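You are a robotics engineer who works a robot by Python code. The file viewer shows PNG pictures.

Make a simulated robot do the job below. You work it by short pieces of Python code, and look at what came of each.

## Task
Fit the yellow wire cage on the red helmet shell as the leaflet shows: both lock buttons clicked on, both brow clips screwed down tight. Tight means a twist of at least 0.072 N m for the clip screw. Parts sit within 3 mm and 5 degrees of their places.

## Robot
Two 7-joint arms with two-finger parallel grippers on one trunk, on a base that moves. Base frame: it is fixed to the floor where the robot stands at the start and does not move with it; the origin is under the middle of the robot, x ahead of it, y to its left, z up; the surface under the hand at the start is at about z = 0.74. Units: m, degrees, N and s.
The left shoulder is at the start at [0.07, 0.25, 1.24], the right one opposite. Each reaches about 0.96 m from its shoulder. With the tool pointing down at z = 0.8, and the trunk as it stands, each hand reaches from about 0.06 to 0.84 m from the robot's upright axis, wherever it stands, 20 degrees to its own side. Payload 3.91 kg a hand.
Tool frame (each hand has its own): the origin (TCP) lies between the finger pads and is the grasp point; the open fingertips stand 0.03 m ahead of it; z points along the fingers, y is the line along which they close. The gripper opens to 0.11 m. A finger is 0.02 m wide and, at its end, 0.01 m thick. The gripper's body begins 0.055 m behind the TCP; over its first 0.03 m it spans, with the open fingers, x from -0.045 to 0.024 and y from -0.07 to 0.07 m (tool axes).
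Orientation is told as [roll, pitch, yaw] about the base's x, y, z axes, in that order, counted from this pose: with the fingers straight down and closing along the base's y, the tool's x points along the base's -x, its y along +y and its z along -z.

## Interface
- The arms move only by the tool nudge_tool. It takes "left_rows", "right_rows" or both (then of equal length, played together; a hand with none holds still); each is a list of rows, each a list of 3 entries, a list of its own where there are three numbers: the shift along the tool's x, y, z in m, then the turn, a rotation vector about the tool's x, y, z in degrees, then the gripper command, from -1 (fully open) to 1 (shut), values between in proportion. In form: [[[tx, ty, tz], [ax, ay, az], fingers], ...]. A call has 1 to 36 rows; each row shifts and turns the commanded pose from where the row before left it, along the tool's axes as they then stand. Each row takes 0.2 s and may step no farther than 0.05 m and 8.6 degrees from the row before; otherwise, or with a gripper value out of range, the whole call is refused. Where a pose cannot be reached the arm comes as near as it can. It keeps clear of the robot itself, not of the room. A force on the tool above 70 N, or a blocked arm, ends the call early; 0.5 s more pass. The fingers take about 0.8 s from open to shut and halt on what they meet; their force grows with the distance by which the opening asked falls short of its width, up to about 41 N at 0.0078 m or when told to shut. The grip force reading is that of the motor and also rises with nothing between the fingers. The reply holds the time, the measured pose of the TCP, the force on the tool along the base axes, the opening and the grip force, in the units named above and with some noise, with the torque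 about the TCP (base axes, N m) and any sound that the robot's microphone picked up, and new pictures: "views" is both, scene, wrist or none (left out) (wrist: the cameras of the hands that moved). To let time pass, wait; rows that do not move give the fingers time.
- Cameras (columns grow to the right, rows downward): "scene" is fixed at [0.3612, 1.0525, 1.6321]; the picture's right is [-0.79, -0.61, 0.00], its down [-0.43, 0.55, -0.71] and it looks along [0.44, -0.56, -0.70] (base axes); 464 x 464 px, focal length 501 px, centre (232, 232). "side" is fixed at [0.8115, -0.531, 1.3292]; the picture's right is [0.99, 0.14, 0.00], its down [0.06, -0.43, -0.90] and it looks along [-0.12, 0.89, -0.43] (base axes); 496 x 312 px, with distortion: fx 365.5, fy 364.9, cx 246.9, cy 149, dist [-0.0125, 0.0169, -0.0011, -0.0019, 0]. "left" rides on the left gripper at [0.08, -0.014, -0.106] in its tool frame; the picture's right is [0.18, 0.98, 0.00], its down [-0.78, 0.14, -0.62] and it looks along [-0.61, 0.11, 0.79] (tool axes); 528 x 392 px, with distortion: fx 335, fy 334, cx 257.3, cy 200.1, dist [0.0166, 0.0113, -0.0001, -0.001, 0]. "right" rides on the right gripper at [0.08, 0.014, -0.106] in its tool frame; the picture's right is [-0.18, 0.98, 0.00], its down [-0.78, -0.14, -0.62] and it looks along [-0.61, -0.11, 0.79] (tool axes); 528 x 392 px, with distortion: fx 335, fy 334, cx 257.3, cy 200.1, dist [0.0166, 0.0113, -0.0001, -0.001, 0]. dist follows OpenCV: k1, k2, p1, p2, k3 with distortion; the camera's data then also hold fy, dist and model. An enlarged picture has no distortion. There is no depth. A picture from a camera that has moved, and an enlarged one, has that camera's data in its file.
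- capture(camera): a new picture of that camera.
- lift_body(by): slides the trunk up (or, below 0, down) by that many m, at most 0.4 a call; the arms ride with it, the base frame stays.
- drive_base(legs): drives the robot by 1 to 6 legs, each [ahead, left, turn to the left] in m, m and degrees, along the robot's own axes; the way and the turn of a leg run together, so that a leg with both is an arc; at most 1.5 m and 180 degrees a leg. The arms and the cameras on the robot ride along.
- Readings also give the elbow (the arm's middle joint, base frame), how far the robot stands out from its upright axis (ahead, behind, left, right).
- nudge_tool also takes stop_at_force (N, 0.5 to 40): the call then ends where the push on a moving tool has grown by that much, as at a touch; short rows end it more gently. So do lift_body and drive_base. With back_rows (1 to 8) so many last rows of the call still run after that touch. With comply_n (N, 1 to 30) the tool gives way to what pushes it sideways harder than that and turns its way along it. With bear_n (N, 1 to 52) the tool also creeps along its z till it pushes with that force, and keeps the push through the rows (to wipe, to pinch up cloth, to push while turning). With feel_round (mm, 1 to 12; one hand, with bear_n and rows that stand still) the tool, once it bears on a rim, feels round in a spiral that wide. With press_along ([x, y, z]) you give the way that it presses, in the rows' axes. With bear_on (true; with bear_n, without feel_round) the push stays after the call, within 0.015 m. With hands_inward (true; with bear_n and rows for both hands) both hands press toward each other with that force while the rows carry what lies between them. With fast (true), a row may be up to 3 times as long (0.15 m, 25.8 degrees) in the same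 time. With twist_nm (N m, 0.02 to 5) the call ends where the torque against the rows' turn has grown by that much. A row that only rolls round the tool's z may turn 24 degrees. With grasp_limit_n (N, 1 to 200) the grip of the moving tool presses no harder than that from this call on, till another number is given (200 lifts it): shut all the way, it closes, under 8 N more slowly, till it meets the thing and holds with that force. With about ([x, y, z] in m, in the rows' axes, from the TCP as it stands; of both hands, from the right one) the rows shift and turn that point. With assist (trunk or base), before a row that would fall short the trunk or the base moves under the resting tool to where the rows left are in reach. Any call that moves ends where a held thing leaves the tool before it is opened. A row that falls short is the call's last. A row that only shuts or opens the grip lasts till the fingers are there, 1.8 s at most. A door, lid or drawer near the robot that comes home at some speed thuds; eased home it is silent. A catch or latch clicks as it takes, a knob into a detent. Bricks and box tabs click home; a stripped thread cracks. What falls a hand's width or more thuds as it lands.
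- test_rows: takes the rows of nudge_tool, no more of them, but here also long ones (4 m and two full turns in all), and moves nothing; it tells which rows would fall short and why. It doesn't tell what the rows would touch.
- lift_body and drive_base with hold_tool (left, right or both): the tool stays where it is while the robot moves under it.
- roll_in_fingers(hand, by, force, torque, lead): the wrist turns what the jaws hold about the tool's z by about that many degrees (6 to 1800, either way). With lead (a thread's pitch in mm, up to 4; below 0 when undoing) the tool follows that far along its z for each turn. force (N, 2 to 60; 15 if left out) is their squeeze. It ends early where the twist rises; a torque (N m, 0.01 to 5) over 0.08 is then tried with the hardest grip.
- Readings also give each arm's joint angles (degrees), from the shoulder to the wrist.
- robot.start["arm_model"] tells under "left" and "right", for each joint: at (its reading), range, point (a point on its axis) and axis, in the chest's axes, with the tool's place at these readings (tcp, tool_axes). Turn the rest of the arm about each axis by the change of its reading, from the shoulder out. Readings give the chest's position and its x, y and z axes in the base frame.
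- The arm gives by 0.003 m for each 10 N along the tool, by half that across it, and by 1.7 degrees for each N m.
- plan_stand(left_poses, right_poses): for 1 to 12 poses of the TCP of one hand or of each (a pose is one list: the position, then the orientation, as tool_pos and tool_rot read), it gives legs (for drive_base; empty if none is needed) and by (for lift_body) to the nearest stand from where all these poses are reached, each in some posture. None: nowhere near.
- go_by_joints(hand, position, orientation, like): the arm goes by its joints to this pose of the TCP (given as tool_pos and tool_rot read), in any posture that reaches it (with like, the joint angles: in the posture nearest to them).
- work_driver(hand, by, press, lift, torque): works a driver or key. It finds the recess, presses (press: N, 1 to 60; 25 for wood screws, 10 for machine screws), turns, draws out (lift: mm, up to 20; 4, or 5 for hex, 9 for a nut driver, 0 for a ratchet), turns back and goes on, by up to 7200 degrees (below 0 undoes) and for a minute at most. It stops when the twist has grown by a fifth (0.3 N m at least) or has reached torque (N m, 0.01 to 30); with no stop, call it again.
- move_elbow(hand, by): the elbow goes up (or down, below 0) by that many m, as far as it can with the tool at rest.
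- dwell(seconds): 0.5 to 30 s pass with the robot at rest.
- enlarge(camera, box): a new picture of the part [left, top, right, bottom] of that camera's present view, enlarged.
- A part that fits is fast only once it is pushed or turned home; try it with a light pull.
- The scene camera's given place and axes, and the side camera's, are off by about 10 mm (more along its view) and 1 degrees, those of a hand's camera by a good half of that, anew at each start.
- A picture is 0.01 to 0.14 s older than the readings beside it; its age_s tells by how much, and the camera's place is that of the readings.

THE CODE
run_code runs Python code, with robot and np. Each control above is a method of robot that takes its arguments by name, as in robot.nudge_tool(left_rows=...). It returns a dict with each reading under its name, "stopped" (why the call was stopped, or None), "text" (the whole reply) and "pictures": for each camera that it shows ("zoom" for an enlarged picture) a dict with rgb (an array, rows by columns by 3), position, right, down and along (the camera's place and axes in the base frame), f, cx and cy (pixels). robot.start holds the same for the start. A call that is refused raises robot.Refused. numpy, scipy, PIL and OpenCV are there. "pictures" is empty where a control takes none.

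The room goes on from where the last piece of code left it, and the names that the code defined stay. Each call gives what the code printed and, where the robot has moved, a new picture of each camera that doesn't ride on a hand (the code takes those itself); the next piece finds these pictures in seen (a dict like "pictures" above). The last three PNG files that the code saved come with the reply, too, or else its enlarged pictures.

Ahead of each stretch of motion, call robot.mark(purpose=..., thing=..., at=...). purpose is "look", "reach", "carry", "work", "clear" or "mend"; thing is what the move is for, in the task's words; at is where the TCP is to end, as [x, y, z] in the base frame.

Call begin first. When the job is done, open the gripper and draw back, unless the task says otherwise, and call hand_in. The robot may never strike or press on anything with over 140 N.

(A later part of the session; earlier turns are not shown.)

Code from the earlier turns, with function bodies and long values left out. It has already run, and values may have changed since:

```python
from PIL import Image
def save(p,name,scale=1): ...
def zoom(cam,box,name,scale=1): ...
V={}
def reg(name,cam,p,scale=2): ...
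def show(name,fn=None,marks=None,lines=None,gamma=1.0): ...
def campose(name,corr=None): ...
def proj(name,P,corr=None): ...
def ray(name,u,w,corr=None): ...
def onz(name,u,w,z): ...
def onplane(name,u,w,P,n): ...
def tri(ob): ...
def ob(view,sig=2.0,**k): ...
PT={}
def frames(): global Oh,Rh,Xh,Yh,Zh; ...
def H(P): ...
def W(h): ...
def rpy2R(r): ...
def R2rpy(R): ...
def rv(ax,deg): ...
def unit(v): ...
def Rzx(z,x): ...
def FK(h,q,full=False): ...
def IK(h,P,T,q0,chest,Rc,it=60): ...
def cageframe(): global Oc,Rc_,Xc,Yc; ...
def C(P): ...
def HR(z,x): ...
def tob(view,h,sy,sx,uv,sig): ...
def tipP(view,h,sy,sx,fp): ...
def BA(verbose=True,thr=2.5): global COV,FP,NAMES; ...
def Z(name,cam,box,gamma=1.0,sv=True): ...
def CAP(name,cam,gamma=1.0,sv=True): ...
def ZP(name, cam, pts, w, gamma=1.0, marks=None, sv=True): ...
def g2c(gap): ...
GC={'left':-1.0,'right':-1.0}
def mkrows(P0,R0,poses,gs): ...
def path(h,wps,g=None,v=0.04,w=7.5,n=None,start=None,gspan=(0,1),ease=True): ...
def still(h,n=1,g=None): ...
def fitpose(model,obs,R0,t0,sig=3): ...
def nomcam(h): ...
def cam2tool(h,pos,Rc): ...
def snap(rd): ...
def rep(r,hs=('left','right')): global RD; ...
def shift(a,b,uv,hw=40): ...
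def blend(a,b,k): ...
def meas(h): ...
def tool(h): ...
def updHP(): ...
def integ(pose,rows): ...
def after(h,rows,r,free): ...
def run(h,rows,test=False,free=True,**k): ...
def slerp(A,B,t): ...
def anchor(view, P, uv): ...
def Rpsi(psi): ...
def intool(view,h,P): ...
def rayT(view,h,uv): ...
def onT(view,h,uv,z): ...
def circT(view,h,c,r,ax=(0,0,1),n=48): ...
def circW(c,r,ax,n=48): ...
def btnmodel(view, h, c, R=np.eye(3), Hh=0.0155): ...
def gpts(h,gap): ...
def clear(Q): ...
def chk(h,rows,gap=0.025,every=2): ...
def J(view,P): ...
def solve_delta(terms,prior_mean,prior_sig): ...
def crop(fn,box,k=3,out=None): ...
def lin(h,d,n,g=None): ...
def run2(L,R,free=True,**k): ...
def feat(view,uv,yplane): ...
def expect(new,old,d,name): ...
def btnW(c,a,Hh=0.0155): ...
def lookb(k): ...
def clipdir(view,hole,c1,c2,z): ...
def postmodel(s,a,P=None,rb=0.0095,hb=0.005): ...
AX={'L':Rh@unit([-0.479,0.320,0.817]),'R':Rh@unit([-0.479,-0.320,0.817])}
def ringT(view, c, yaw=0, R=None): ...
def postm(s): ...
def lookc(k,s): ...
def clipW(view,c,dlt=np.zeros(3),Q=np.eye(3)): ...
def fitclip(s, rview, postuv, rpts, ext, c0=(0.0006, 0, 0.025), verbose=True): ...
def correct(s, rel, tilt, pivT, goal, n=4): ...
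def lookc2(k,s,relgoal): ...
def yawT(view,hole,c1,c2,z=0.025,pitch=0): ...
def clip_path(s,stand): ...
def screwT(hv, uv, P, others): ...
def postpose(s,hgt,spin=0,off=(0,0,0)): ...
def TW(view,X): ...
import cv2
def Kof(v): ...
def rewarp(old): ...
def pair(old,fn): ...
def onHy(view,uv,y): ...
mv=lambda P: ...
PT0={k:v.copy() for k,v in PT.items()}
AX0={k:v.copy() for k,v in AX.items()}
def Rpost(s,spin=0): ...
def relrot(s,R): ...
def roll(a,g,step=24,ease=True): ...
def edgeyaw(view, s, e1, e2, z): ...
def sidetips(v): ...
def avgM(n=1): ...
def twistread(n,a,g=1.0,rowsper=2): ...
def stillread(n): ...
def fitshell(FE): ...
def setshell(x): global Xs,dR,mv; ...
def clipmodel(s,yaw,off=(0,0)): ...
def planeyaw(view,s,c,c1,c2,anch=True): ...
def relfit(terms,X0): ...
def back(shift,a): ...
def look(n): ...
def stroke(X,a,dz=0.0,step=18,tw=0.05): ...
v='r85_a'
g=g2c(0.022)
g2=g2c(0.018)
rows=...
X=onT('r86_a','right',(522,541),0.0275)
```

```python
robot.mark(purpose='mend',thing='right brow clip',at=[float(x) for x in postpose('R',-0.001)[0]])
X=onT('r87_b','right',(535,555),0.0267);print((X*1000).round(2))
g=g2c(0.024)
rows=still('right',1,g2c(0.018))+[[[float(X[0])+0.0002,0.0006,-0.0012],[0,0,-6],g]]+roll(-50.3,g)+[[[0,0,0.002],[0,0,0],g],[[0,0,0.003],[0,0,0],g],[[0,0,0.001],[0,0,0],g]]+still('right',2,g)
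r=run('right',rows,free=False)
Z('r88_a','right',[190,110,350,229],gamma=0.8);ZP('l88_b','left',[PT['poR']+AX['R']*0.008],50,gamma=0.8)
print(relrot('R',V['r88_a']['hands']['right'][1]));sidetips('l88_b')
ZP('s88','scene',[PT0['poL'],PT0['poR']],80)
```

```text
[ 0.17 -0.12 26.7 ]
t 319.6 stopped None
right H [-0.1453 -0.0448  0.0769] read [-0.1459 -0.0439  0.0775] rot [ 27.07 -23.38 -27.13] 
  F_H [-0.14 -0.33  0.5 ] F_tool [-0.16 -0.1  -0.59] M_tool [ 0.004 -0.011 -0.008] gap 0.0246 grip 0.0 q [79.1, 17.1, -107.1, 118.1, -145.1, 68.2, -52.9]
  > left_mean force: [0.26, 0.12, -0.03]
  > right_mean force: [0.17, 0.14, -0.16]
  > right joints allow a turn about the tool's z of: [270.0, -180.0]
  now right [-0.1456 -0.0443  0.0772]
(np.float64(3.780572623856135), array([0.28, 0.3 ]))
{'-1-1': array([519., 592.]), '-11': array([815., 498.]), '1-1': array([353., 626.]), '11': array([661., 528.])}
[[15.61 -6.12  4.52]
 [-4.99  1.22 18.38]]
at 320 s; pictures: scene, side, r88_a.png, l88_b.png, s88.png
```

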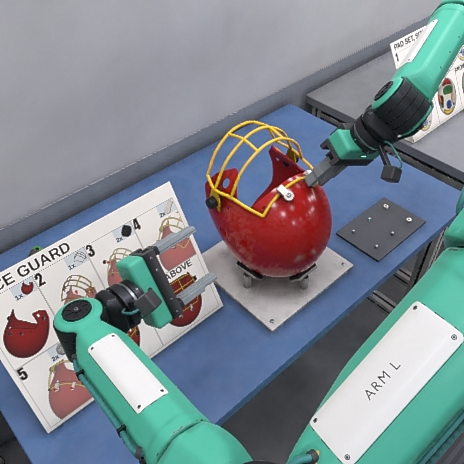

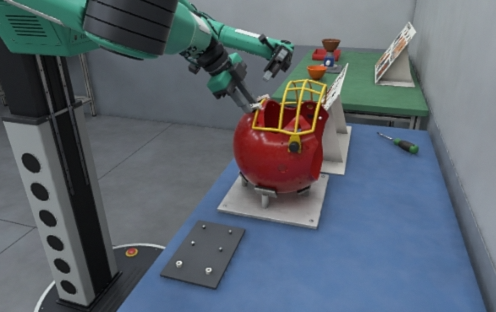

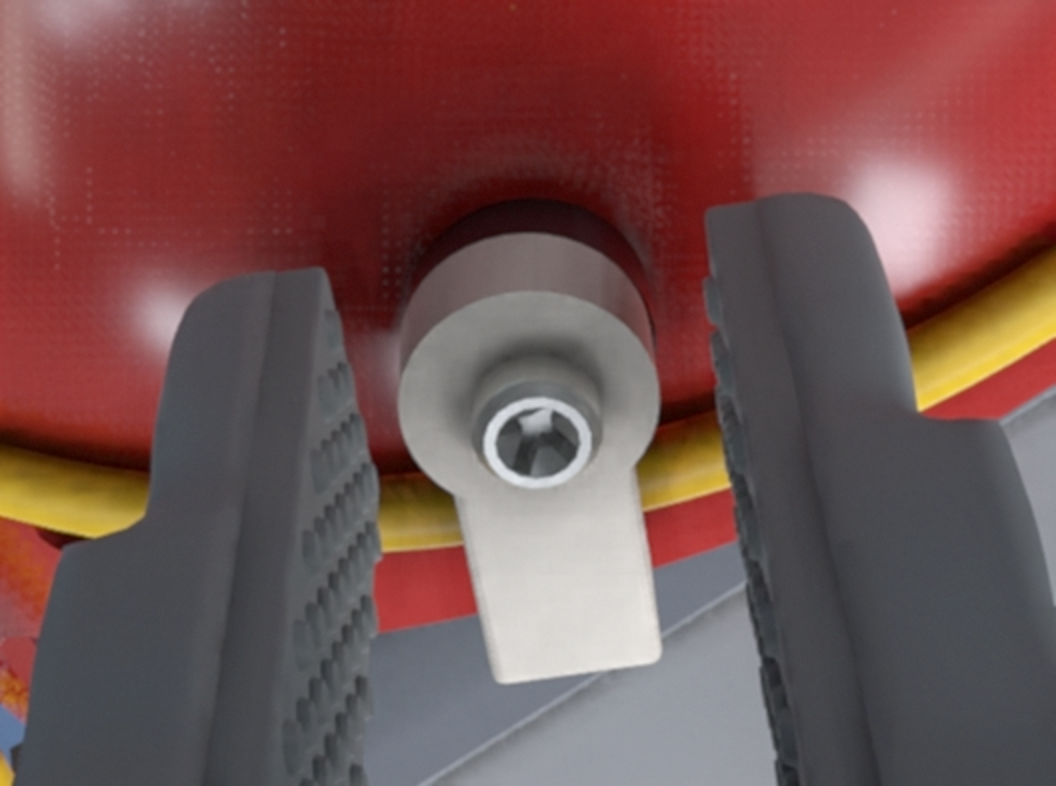

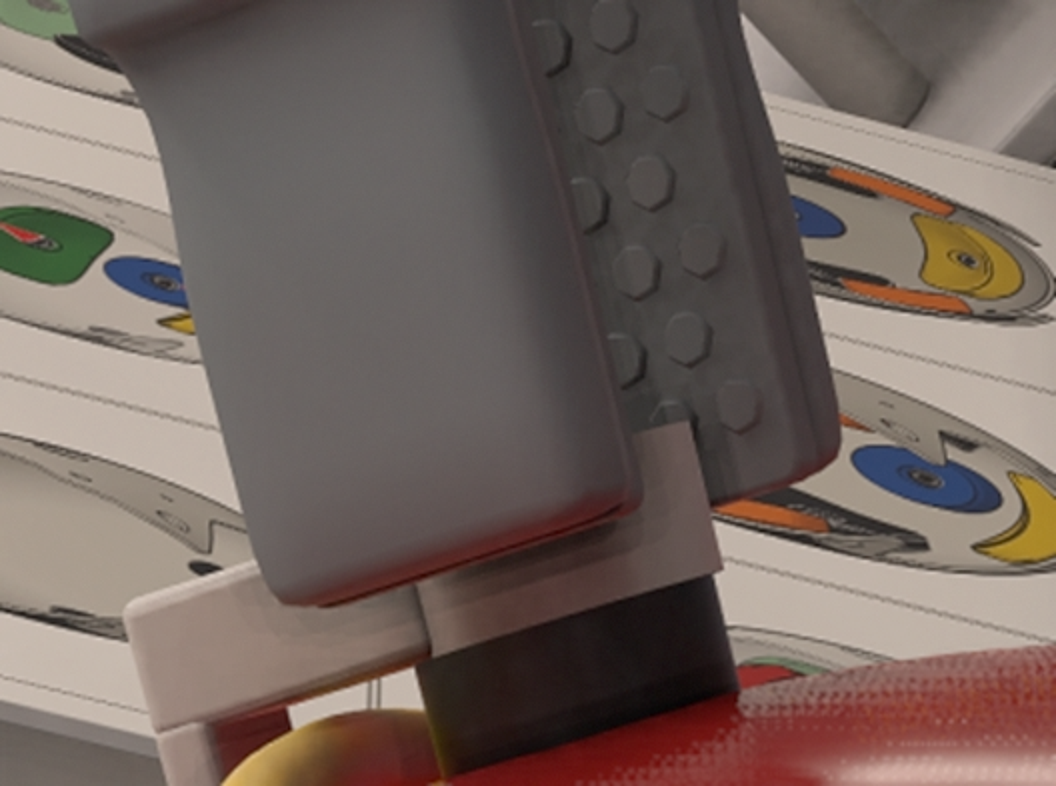

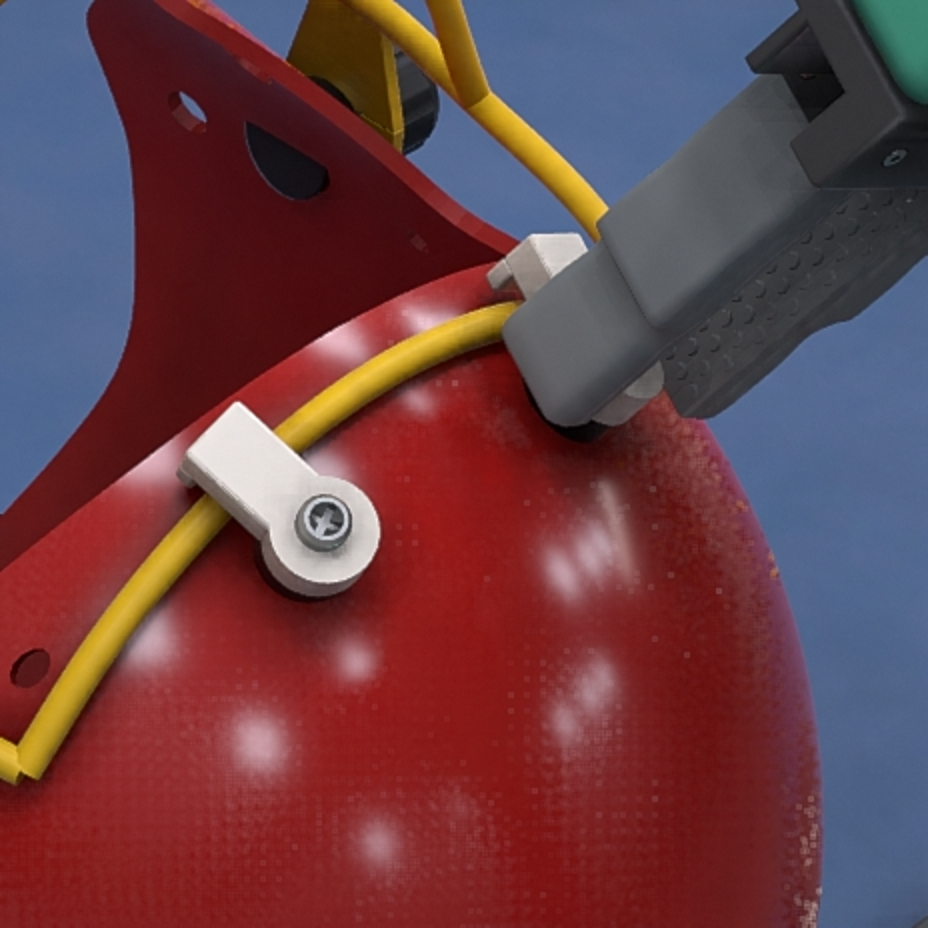

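```python
F2=[('s51',(172,101),(188,112),-0.095),('s51',(406,234),(419,243),-0.10),('s51',(462,95),(475,103),-0.115),('s51',(36,695),(30,667),0.071),('s51',(30,804),(20,779),0.085)]
F2=[(v,onHy(v,np.array(a),y),np.array(b,float)-a) for v,a,b,y in F2]
ZP('d88b','side',[PT0['poL']+AX0['L']*0.008],20,gamma=0.7,sv=False)
def tm(a,b,uv,w=30):
    A=cv2.cvtColor(V[a]['rgb'],cv2.COLOR_RGB2GRAY).astype(np.float32);B=cv2.cvtColor(V[b]['rgb'],cv2.COLOR_RGB2GRAY).astype(np.float32)
    u,w_=int(uv[0]/2),int(uv[1]/2);h=w//2;T=A[w_-h:w_+h,u-h:u+h];x0,y0=max(u-h-15,0),max(w_-h-15,0);S=B[y0:w_+h+15,x0:u+h+15]
    m=cv2.matchTemplate(cv2.resize(S,None,fx=4,fy=4,interpolation=cv2.INTER_CUBIC),cv2.resize(T,None,fx=4,fy=4,interpolation=cv2.INTER_CUBIC),cv2.TM_CCOEFF_NORMED);_,mx,_,l=cv2.minMaxLoc(m)
    d=2*(np.array(l)/4+[x0,y0]-[u-h,w_-h]);print(a,b,uv,d,round(mx,2));return d
dh=tm('d84b','d88b',(945,567),36);dp=tm('d84b','d88b',(780,300),70)
F2+=[('s51',PT0['poL'],np.array([-6,-25.])),('d58b',PT0['hL'],np.array([33,-14.])+dh),('d58b',PT0['poL'],np.array([25,-10.])+dp)]
x=fitshell(F2);setshell(x)
v='r88_a';X=onT(v,'right',(529.5,407),0.0255);print('ring',(X*1000).round(2),'head',(onT(v,'right',(537,442),0.0213)*1000).round(2))
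yawT(v,(529.5,407),(497,685),(663,662),0.0255);print(edgeyaw(v,'R',(454,497),(495,677),0.0255),edgeyaw(v,'R',(636,470),(661,652),0.0255),relrot('R',V[v]['hands']['right'][1]))
r=run('right',[[[float(X[0]),float(X[1]),0],[0,0,0],GC['right']]]+still('right',1)+still('right',1,1.0),grasp_limit_n=3,free=False)
r=run('right',[[[0,0,0],[0,0,-1.5],1.0]]*3+still('right',2),free=False)
Z('r89_a','right',[190,110,350,229],gamma=0.8);ZP('l89_b','left',[PT['poR']+AX['R']*0.008],50,gamma=0.8)
print(relrot('R',V['r89_a']['hands']['right'][1]),(tool('right')[1].T@np.array(r['right_mean force'])).round(2))
```

```text
d84b d88b (945, 567) [-0.5  0. ] 0.99
d84b d88b (780, 300) [ 4.  -1.5] 0.99
res [ 0.3 -0.7 -0.9 -0.3  0.3  1.1 -0.4  2.3  1.  -3.  -0.   0.9 -0.1  0.7  0.2 -0.8]
t mm [ 0.35 -1.08 -0.09] rot deg H [ 1.22  1.19 -1.25] sd [0.09 0.15 0.06]
L [-0.1278  0.0319  0.0557] [ 3.26 -1.84  2.03] axis change 1.73
R [-0.1297 -0.0362  0.0546] [ 1.77 -1.8   0.6 ] axis change 0.73
ring [-1.02 -0.54 25.5 ] head [-1.16 -0.15 21.3 ]
r88_a hole [-1.0174 -0.5364 25.5   ] len 24.18885050426273 yaw in tool -0.4772862820919088 by end edge -0.789044120697787
(np.float64(-0.86), np.float64(3.22)) (np.float64(0.39), np.float64(4.48)) (np.float64(4.080970398201607), array([-0.12,  0.3 ]))
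t 320.8 stopped None
right H [-0.1439 -0.0459  0.0784] read [-0.1445 -0.0457  0.0782] rot [ 26.87 -23.26 -27.14] 
  F_H [ 0.54  0.4  -0.5 ] F_tool [-0.17  0.2   0.79] M_tool [-0.025  0.002  0.037] gap 0.0177 grip 12.0 q [79.2, 17.2, -107.1, 118.1, -144.8, 68.1, -53.1]
  > left_mean force: [-0.07, 0.15, -0.01]
  > right_mean force: [0.28, 0.25, -0.19]
  > right joints allow a turn about the tool's z of: [270.0, -180.0]
  now right [-0.1442 -0.0458  0.0783]
t 321.9 stopped None
right H [-0.1431 -0.045   0.0787] read [-0.1441 -0.0453  0.0786] rot [ 25.22 -25.38 -22.73] 
  F_H [-0.3   0.56 -0.2 ] F_tool [0.46 0.43 0.2 ] M_tool [0.033 0.044 0.077] gap 0.0178 grip 4.3 q [80.4, 16.9, -108.3, 118.1, -144.6, 67.3, -56.4]
  > left_mean force: [0.0, -0.01, -0.24]
  > right_mean force: [-0.5, 0.28, -0.1]
  > right joints allow a turn about the tool's z of: [270.0, -170.0]
  now right [-0.1436 -0.0451  0.0787]
(np.float64(-0.39601557862963654), array([-0.15,  0.27])) [ 0.56  0.12 -0.11]
at 322 s; pictures: scene, side, r89_a.png, l89_b.png
```

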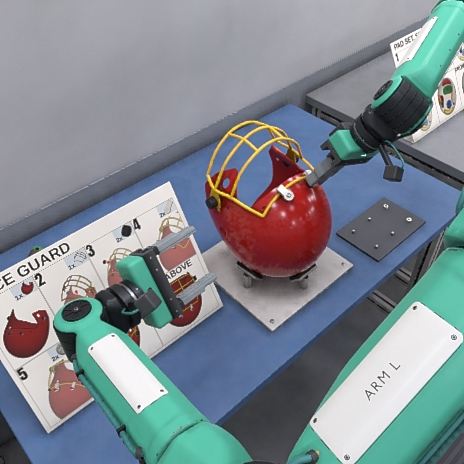

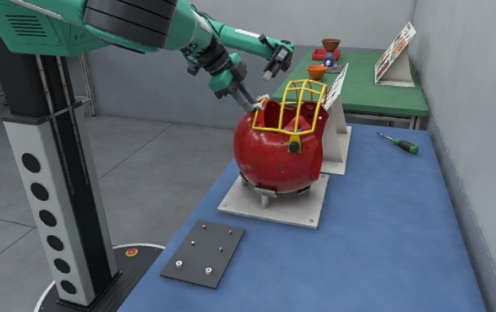

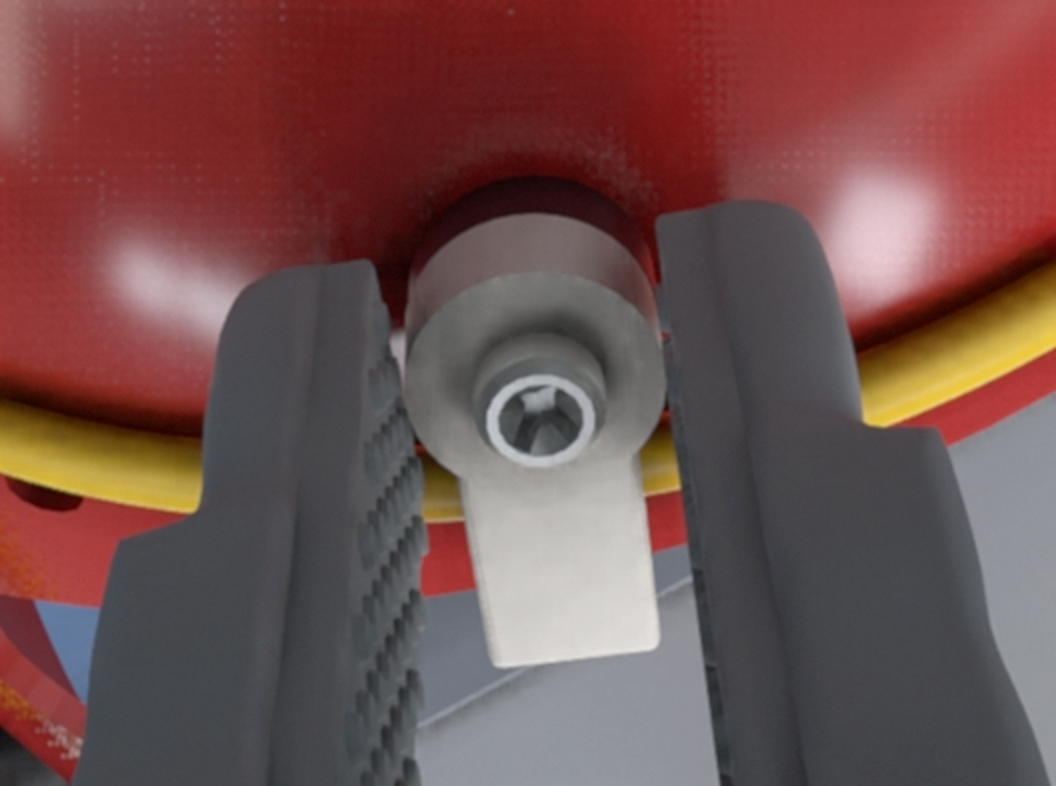

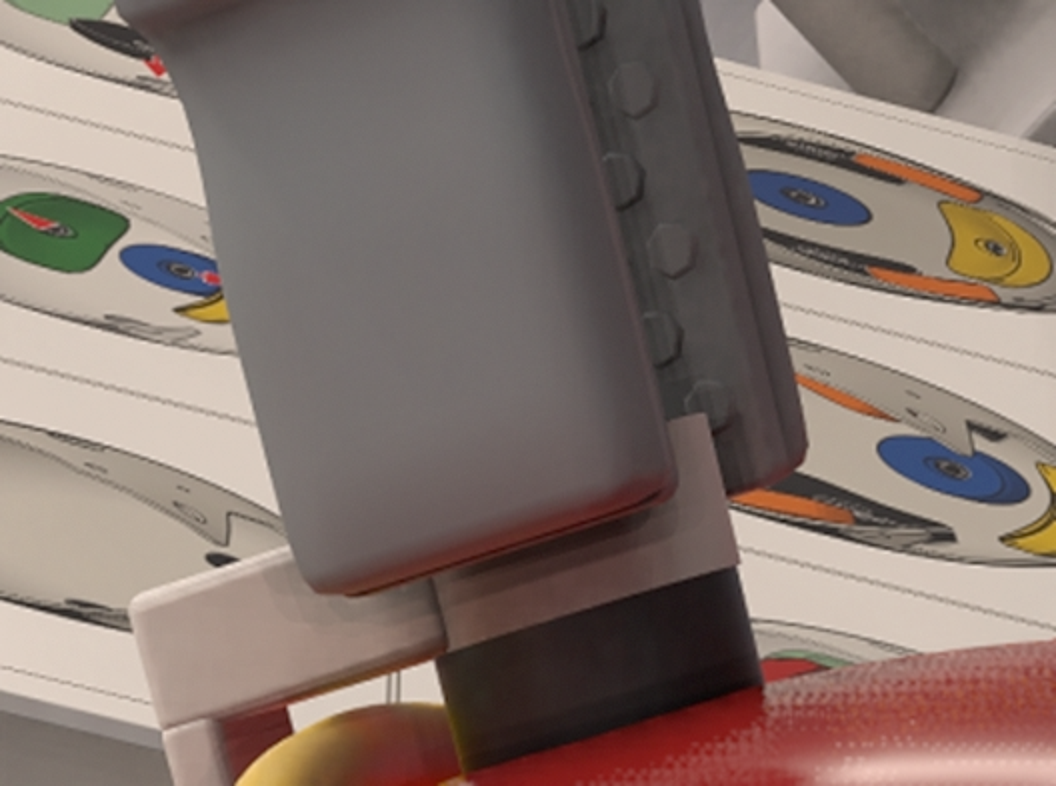

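```python
v='r89_a';print('head',(onT(v,'right',(541,421),0.0213)*1000).round(2))
yawT(v,(535,388),(494,668),(660,649),0.0255);print(edgeyaw(v,'R',(460,480),(493,660),0.0255),edgeyaw(v,'R',(640,457),(659,641),0.0255))
r=run('right',[[[0,0,0],[0,0,-1.0],1.0]]+still('right',1),free=False)
g=g2c(0.022);g2=g2c(0.018)
rows=still('right',1,g)+[[[0,0,-0.002],[0,0,0],g],[[0.0003,0.0002,-0.004],[0,0,0],g],[[0,0,0],[0,0,0],g]]
r=run('right',rows,free=False,grasp_limit_n=200)
Z('r90_a','right',[190,110,350,229],gamma=0.8);ZP('l90_b','left',[PT['poR']+AX['R']*0.008],50,gamma=0.8)
print(relrot('R',V['r90_a']['hands']['right'][1]));sidetips('l90_b')
```

```text
head [ 0.46  0.36 21.3 ]
r89_a hole [ 0.4432  0.0614 25.5   ] len 24.165610872117416 yaw in tool 0.9892734167937093 by end edge 1.0288967314286663
(np.float64(1.02), np.float64(0.63)) (np.float64(1.89), np.float64(1.49))
t 322.4 stopped None
right H [-0.1444 -0.0464  0.0783] read [-0.144  -0.0457  0.0786] rot [ 24.72 -25.84 -21.92] 
  F_H [0.3  0.05 0.3 ] F_tool [-0.38  0.16 -0.09] M_tool [-0.014 -0.029  0.006] gap 0.0178 grip 4.8 q [80.7, 16.8, -108.5, 118.1, -144.7, 67.3, -57.0]
  > right joints allow a turn about the tool's z of: [270.0, -170.0]
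  now right [-0.1442 -0.046   0.0785]
t 323.8 stopped None
right H [-0.1469 -0.0473  0.0842] read [-0.1476 -0.0465  0.0833] rot [ 24.68 -25.84 -21.79] 
  F_H [-0.62 -0.52 -0.3 ] F_tool [ 0.58 -0.6  -0.22] M_tool [0.019 0.013 0.008] gap 0.0219 grip 0.1 q [81.2, 17.0, -108.3, 119.0, -144.1, 67.8, -57.0]
  > right joints allow a turn about the tool's z of: [270.0, -170.0]
  now right [-0.1473 -0.0469  0.0838]
(np.float64(-1.3623051148997565), array([-0.21,  0.13]))
{'-1-1': array([436., 468.]), '-11': array([747., 368.]), '1-1': array([316., 483.]), '11': array([640., 378.])}
[[16.37 -4.85  4.66]
 [-5.27  0.53 18.85]]
at 324 s; pictures: scene, side, r90_a.png, l90_b.png
```

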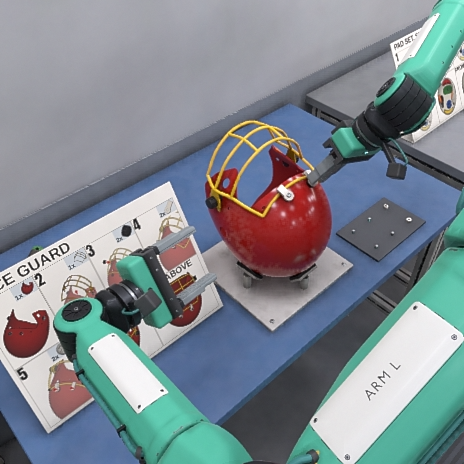

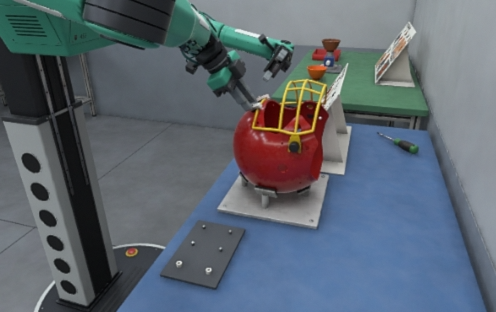

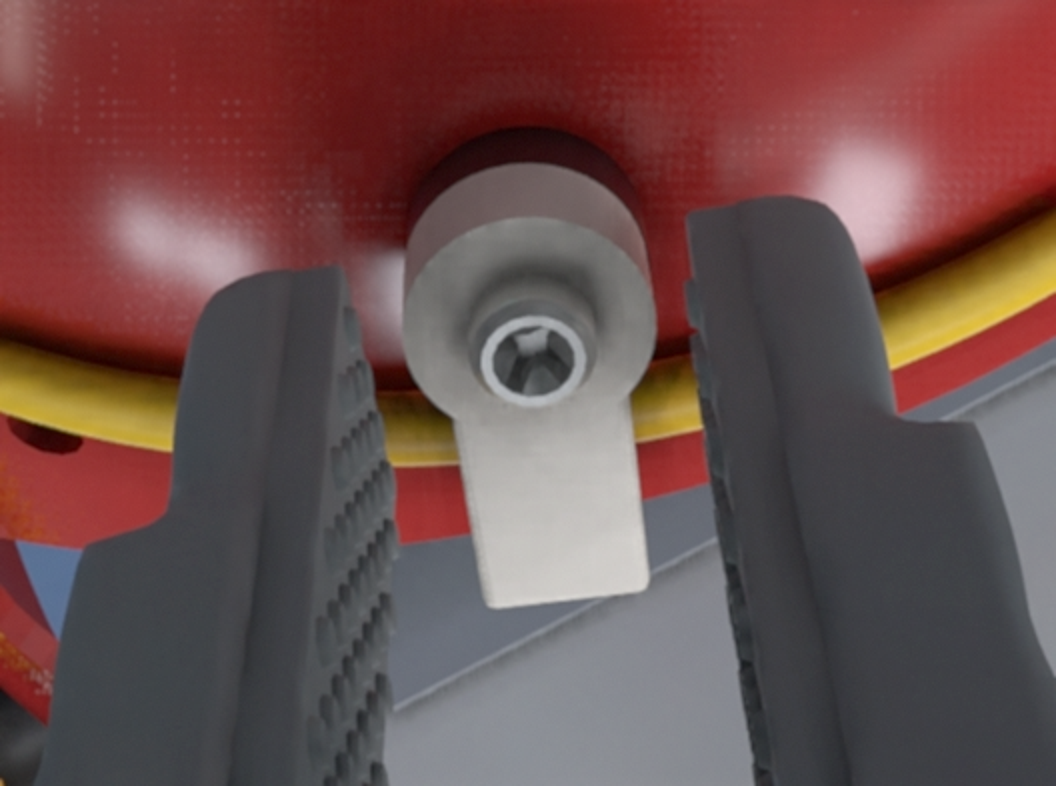

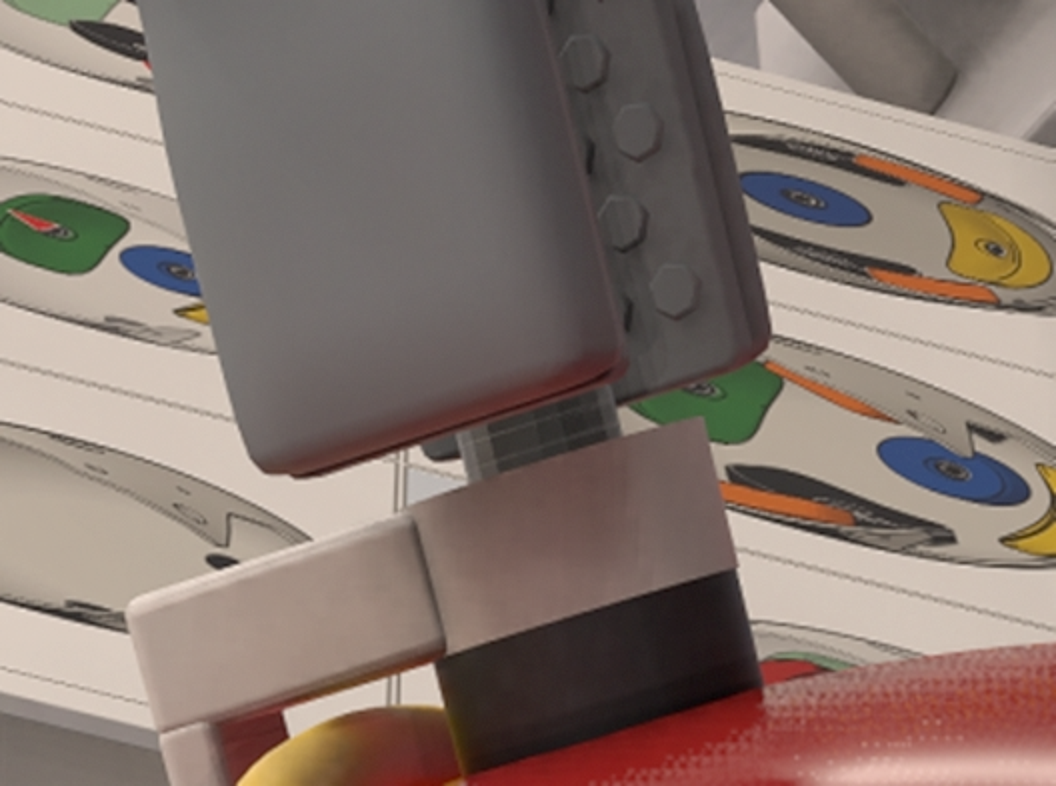

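```python
v='r90_a';X=onT(v,'right',(533,361),0.0281);print('head',(X*1000).round(2))
h_,y_=yawT(v,(529.5,328),(487,610),(650,591),0.0322);e1=edgeyaw(v,'R',(454,420),(485,602),0.0322);e2=edgeyaw(v,'R',(630,398),(649,583),0.0322);print(e1,e2)
if abs((e1[1]+e2[1])/2)<1.8:
    robot.mark(purpose='work',thing='clip screw of the right brow clip',at=[float(x) for x in postpose('R',0.0038)[0]])
    r=run('right',[[[float(X[0]),float(X[1]),0.0017],[0,0,0],g2c(0.014)]]+still('right',1,g2c(0.014))+still('right',1,1.0),free=False)
    Z('r91_0','right',[245,150,295,187],gamma=0.8,sv=False)
    r=run('right',roll(100,1.0,step=6),free=False)
    print(relrot('R',tool('right')[1]))
    Z('r91_a','right',[245,150,295,187],gamma=0.8,sv=False);Z('r91_b','right',[215,110,325,192],gamma=0.8);ZP('l91_b','left',[PT['poR']+AX['R']*0.008],50,gamma=0.8)
    Image.fromarray(np.hstack([V['r91_0']['rgb'],V['r91_a']['rgb']])).save('cmp.png')
```

```text
head [ 1.    0.07 28.1 ]
r90_a hole [ 1.2102 -0.0484 32.2   ] len 24.583607031880703 yaw in tool 1.5175617214589452 by end edge 1.07064468836278
(np.float64(1.56), np.float64(0.2)) (np.float64(1.98), np.float64(0.61))
t 324.8 stopped None
right H [-0.1472 -0.0467  0.083 ] read [-0.1478 -0.0463  0.0814] rot [ 24.55 -25.87 -21.72] 
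  F_H [-0.07  0.39 -0.7 ] F_tool [0.44 0.1  0.67] M_tool [ 0.    -0.006  0.022] gap 0.0072 grip 41.2 q [81.0, 16.8, -108.3, 118.8, -144.1, 67.8, -57.0]
  > left_mean force: [-0.43, 0.12, -0.07]
  > right_mean force: [-0.06, 0.2, 0.07]
  > right joints allow a turn about the tool's z of: [270.0, -170.0]
  now right [-0.1475 -0.0465  0.0822]
t 328.8 stopped None
right H [-0.1468 -0.047   0.0822] read [-0.1471 -0.0472  0.0836] rot [  24.4    26.67 -109.94] 
  F_H [2.05 1.58 1.7 ] F_tool [2.47 1.87 0.12] M_tool [-0.052  0.058 -0.076] gap 0.0071 grip 40.8 q [52.6, 19.3, -80.7, 119.0, -153.3, 82.8, 17.3]
  > right joints allow a turn about the tool's z of: [170.0, -270.0]
  now right [-0.1469 -0.0471  0.0829]
(np.float64(98.39607156891161), array([-0.49,  0.43]))
at 329 s; pictures: scene, side, r91_b.png, l91_b.png, cmp.png
```

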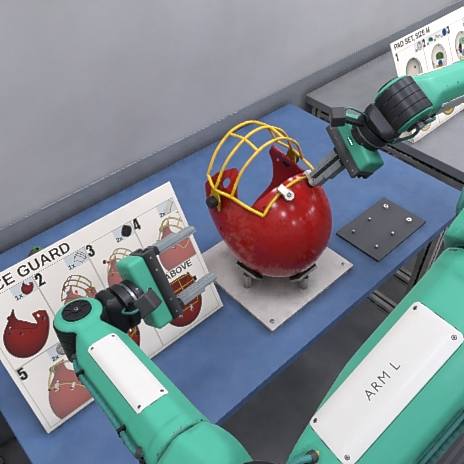

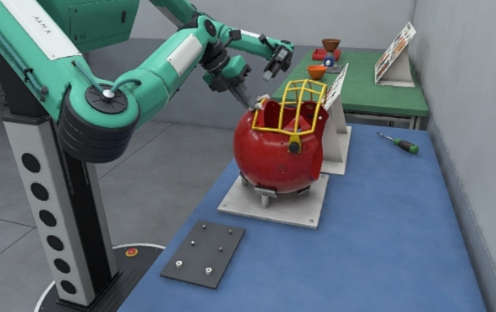

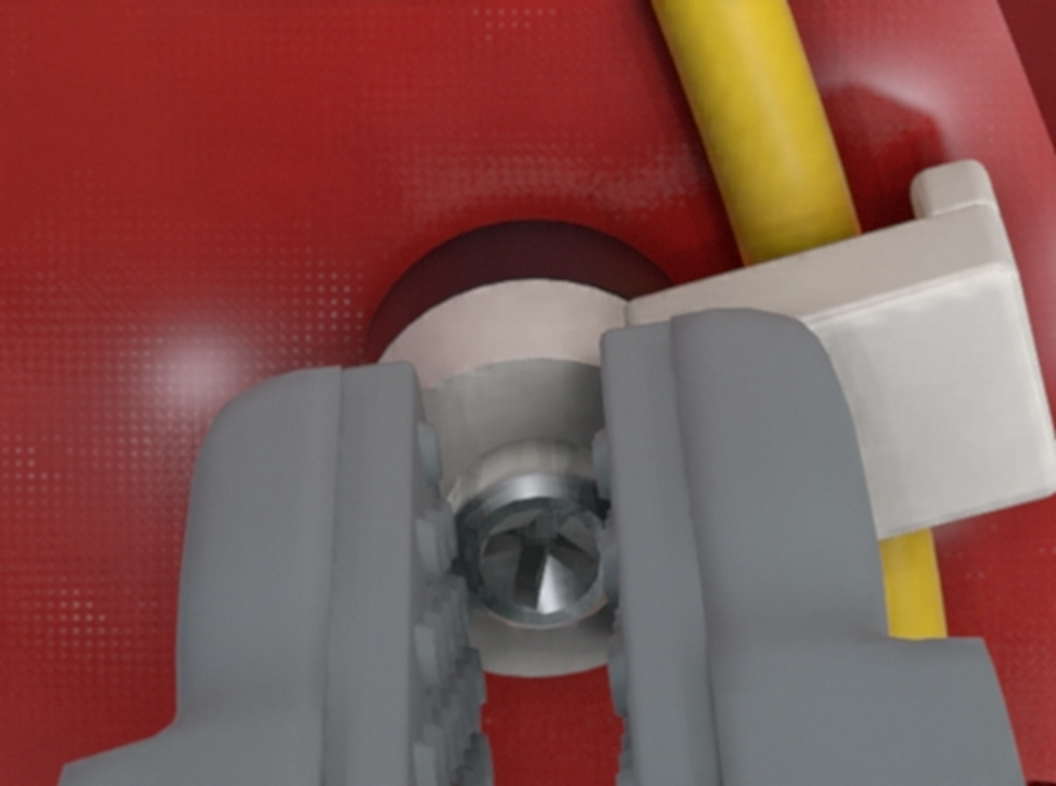

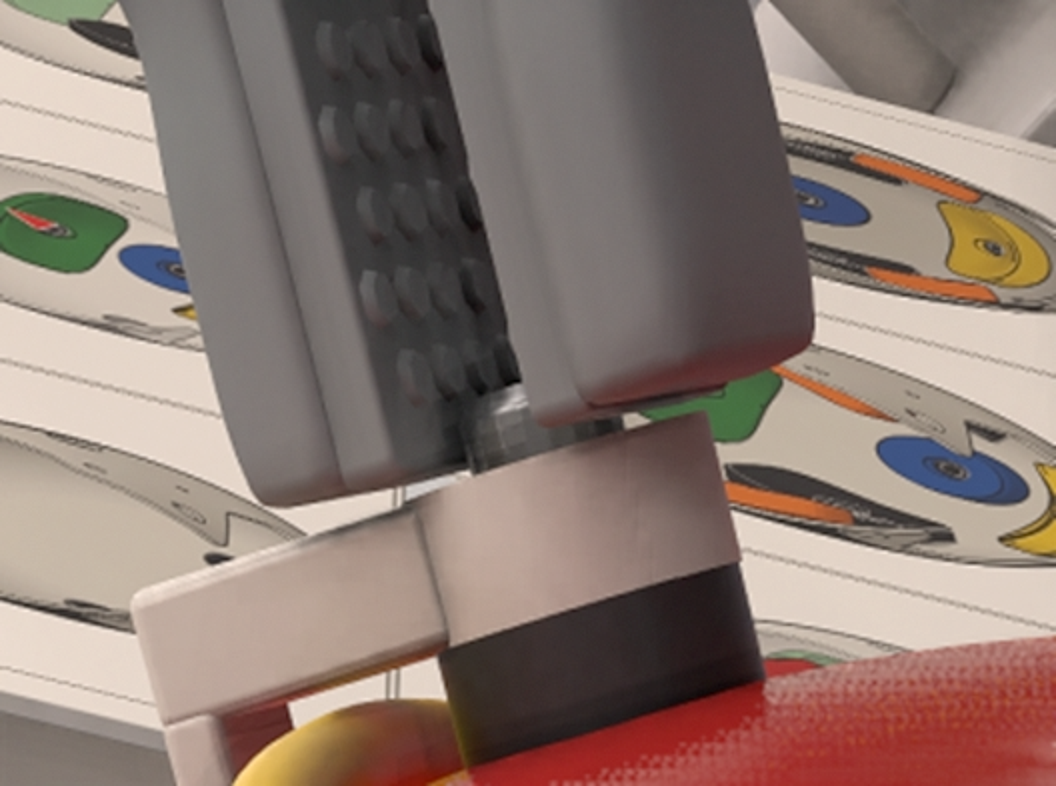

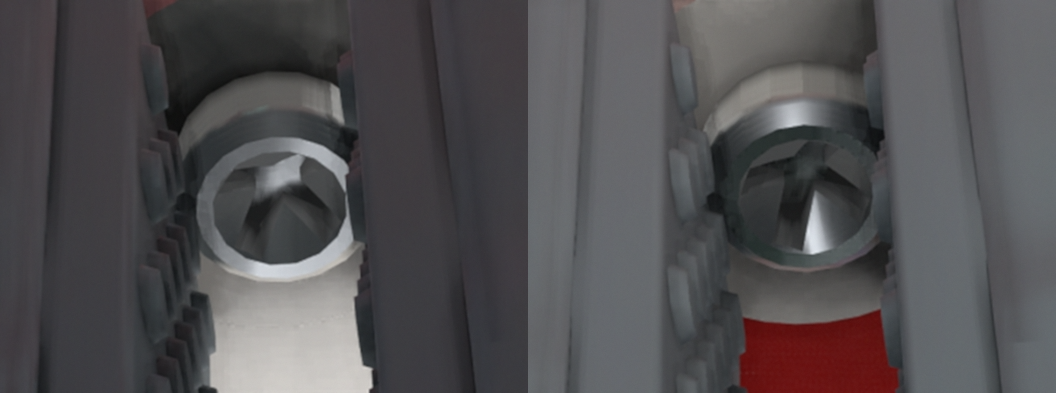

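```python
print(edgeyaw('r91_b','R',(630,300),(997,203),0.0372),edgeyaw('r91_b','R',(812,323),(1008,264),0.0306))
rows=[[[0.0005,0.0004,0.0001],[0,0,4],1.0]]+[[[0,0,0],[0,0,6],1.0]]*11
r=run('right',rows,free=False)
print(relrot('R',tool('right')[1]))
Z('r92_a','right',[245,150,295,187],gamma=0.7,sv=False);Z('r92_b','right',[200,90,340,194],gamma=0.8);ZP('l92_b','left',[PT['poR']+AX['R']*0.008],50,gamma=0.8)
Image.fromarray((255*(np.hstack([V['r91_a']['rgb'],V['r92_a']['rgb']])/255.)**0.7).astype(np.uint8)).save('cmp.png')
```

```text
(np.float64(-96.96), np.float64(1.45)) (np.float64(-99.44), np.float64(-1.04))
t 331.6 stopped None
right H [-0.1463 -0.0469  0.0834] read [-0.147  -0.0469  0.0836] rot [-19.68  29.82 168.75] 
  F_H [ 2.4 -1.5  3.4] F_tool [ 3.8   0.78 -2.13] M_tool [-0.016  0.122 -0.065] gap 0.0072 grip 41.6 q [37.1, 14.6, -65.7, 118.8, -160.8, 89.7, 72.0]
  > right joints allow a turn about the tool's z of: [100.0, -340.0]
  now right [-0.1466 -0.0469  0.0835]
(np.float64(168.51405009322335), array([-0.33, -0.01]))
at 332 s; pictures: scene, side, r92_b.png, l92_b.png, cmp.png
```

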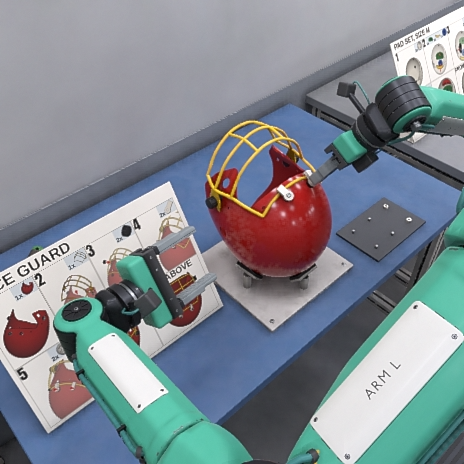

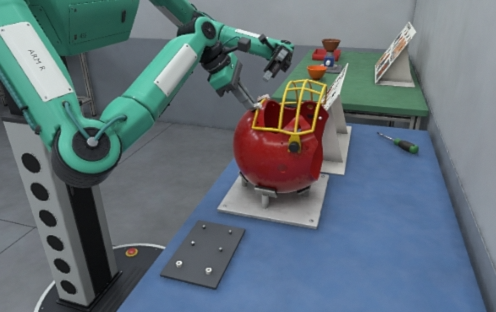

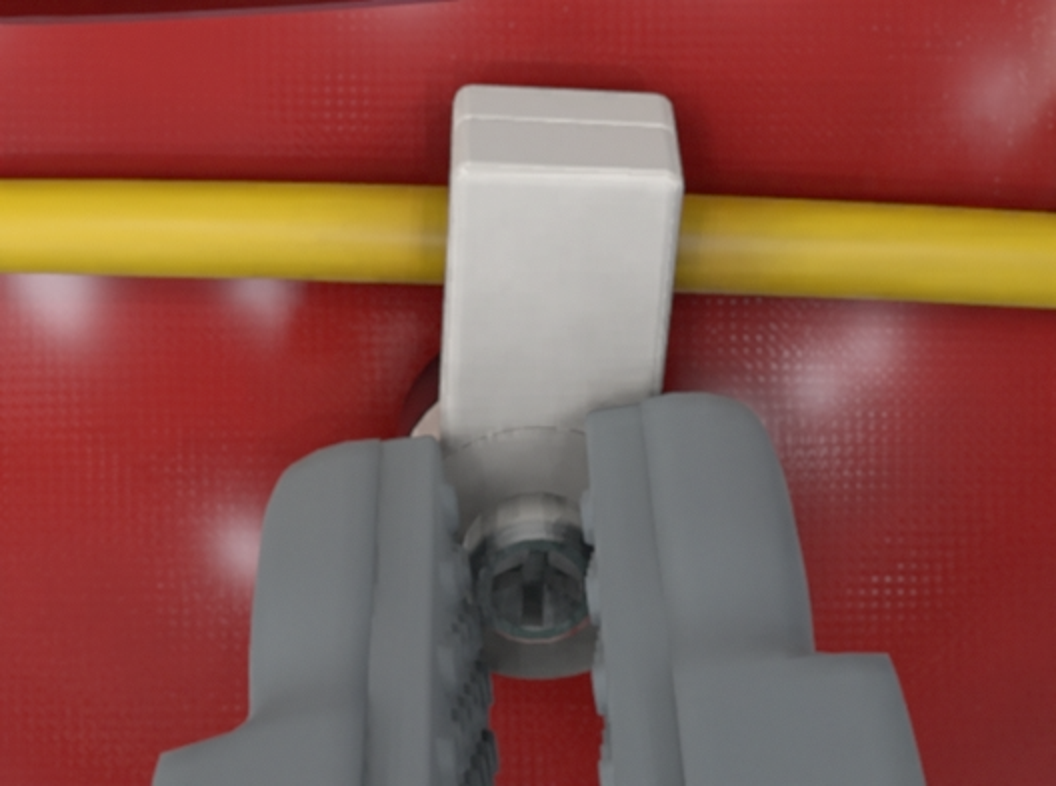

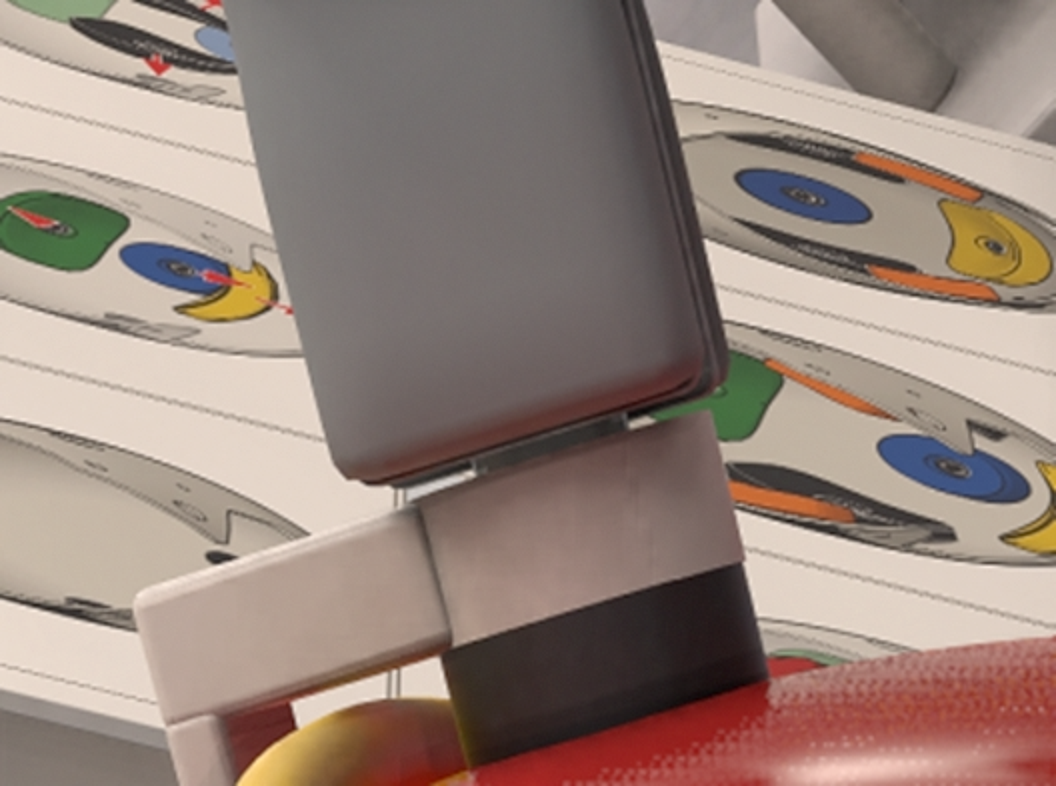

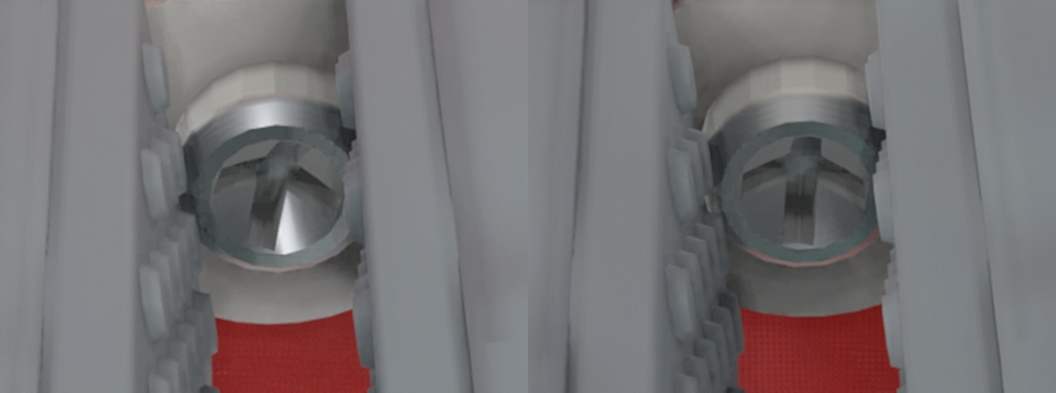

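```python
r=run('right',[[[0.0007,0.00015,-0.0003],[0,0,0],1.0]]+still('right',2),free=False)
r=run('right',[[[0,0,0],[0,0,4],1.0]]+[[[0,0,0],[0,0,6],1.0]]*7,twist_nm=0.08,free=False)
print(relrot('R',tool('right')[1]))
Z('r93_a','right',[245,150,295,187],gamma=0.7,sv=False)
if r['stopped']:
    r=run('right',[[[0,0,0],[0,0,5],1.0]]*3,free=False);print(relrot('R',tool('right')[1]))
Z('r93_c','right',[245,150,295,187],gamma=0.7,sv=False);Z('r93_b','right',[200,90,340,194],gamma=0.8)
Image.fromarray((255*(np.hstack([V['r92_a']['rgb'],V['r93_a']['rgb'],V['r93_c']['rgb']])/255.)**0.7).astype(np.uint8)).save('cmp.png')
```

```text
t 332.2 stopped None
right H [-0.1453 -0.047   0.0837] read [-0.1469 -0.0467  0.0837] rot [-19.47  29.55 168.85] 
  F_H [ 0.37 -0.34 -0.2 ] F_tool [0.22 0.43 0.23] M_tool [-0.001  0.001 -0.037] gap 0.0072 grip 40.5 q [37.2, 14.5, -65.6, 118.6, -160.5, 89.9, 71.9]
  > left_mean force: [0.17, 0.11, 0.21]
  > right_mean force: [-0.17, -0.02, 0.77]
  > right joints allow a turn about the tool's z of: [100.0, -340.0]
  now right [-0.1461 -0.0468  0.0837]
t 333.0 stopped stopped in row 2 (right hand): the torque grew by the amount asked; the commanded pose is now the measured one
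right H [-0.1454 -0.0481  0.0826] read [-0.1467 -0.0457  0.0837] rot [-20.35  29.09 167.36] 
  F_H [ 0.38 -0.44  0.5 ] F_tool [ 0.59  0.31 -0.37] M_tool [ 0.014 -0.026 -0.006] gap 0.0072 grip 41.2 q [37.4, 14.6, -65.8, 118.5, -160.2, 89.7, 73.5]
  > right joints allow a turn about the tool's z of: [100.0, -340.0]
  > stopped in row 2 (right hand): the torque grew by the amount asked; the commanded pose is now the measured one
  now right [-0.146  -0.0469  0.0832]
(np.float64(169.8600544237683), array([-0.05,  0.02]))
t 334.0 stopped None
right H [-0.145  -0.0479  0.083 ] read [-0.1465 -0.0461  0.0838] rot [-27.24  23.09 151.76] 
  F_H [-0.89  0.45 -0.1 ] F_tool [-0.95 -0.27 -0.19] M_tool [-0.067 -0.052 -0.018] gap 0.0076 grip 41.0 q [37.2, 14.6, -65.6, 118.6, -160.5, 89.6, 88.4]
  > right joints allow a turn about the tool's z of: [90.0, -360.0]
  now right [-0.1457 -0.047   0.0834]
(np.float64(-174.97705899711326), array([-0.26,  0.04]))
at 334 s; pictures: scene, side, r93_b.png, cmp.png
```

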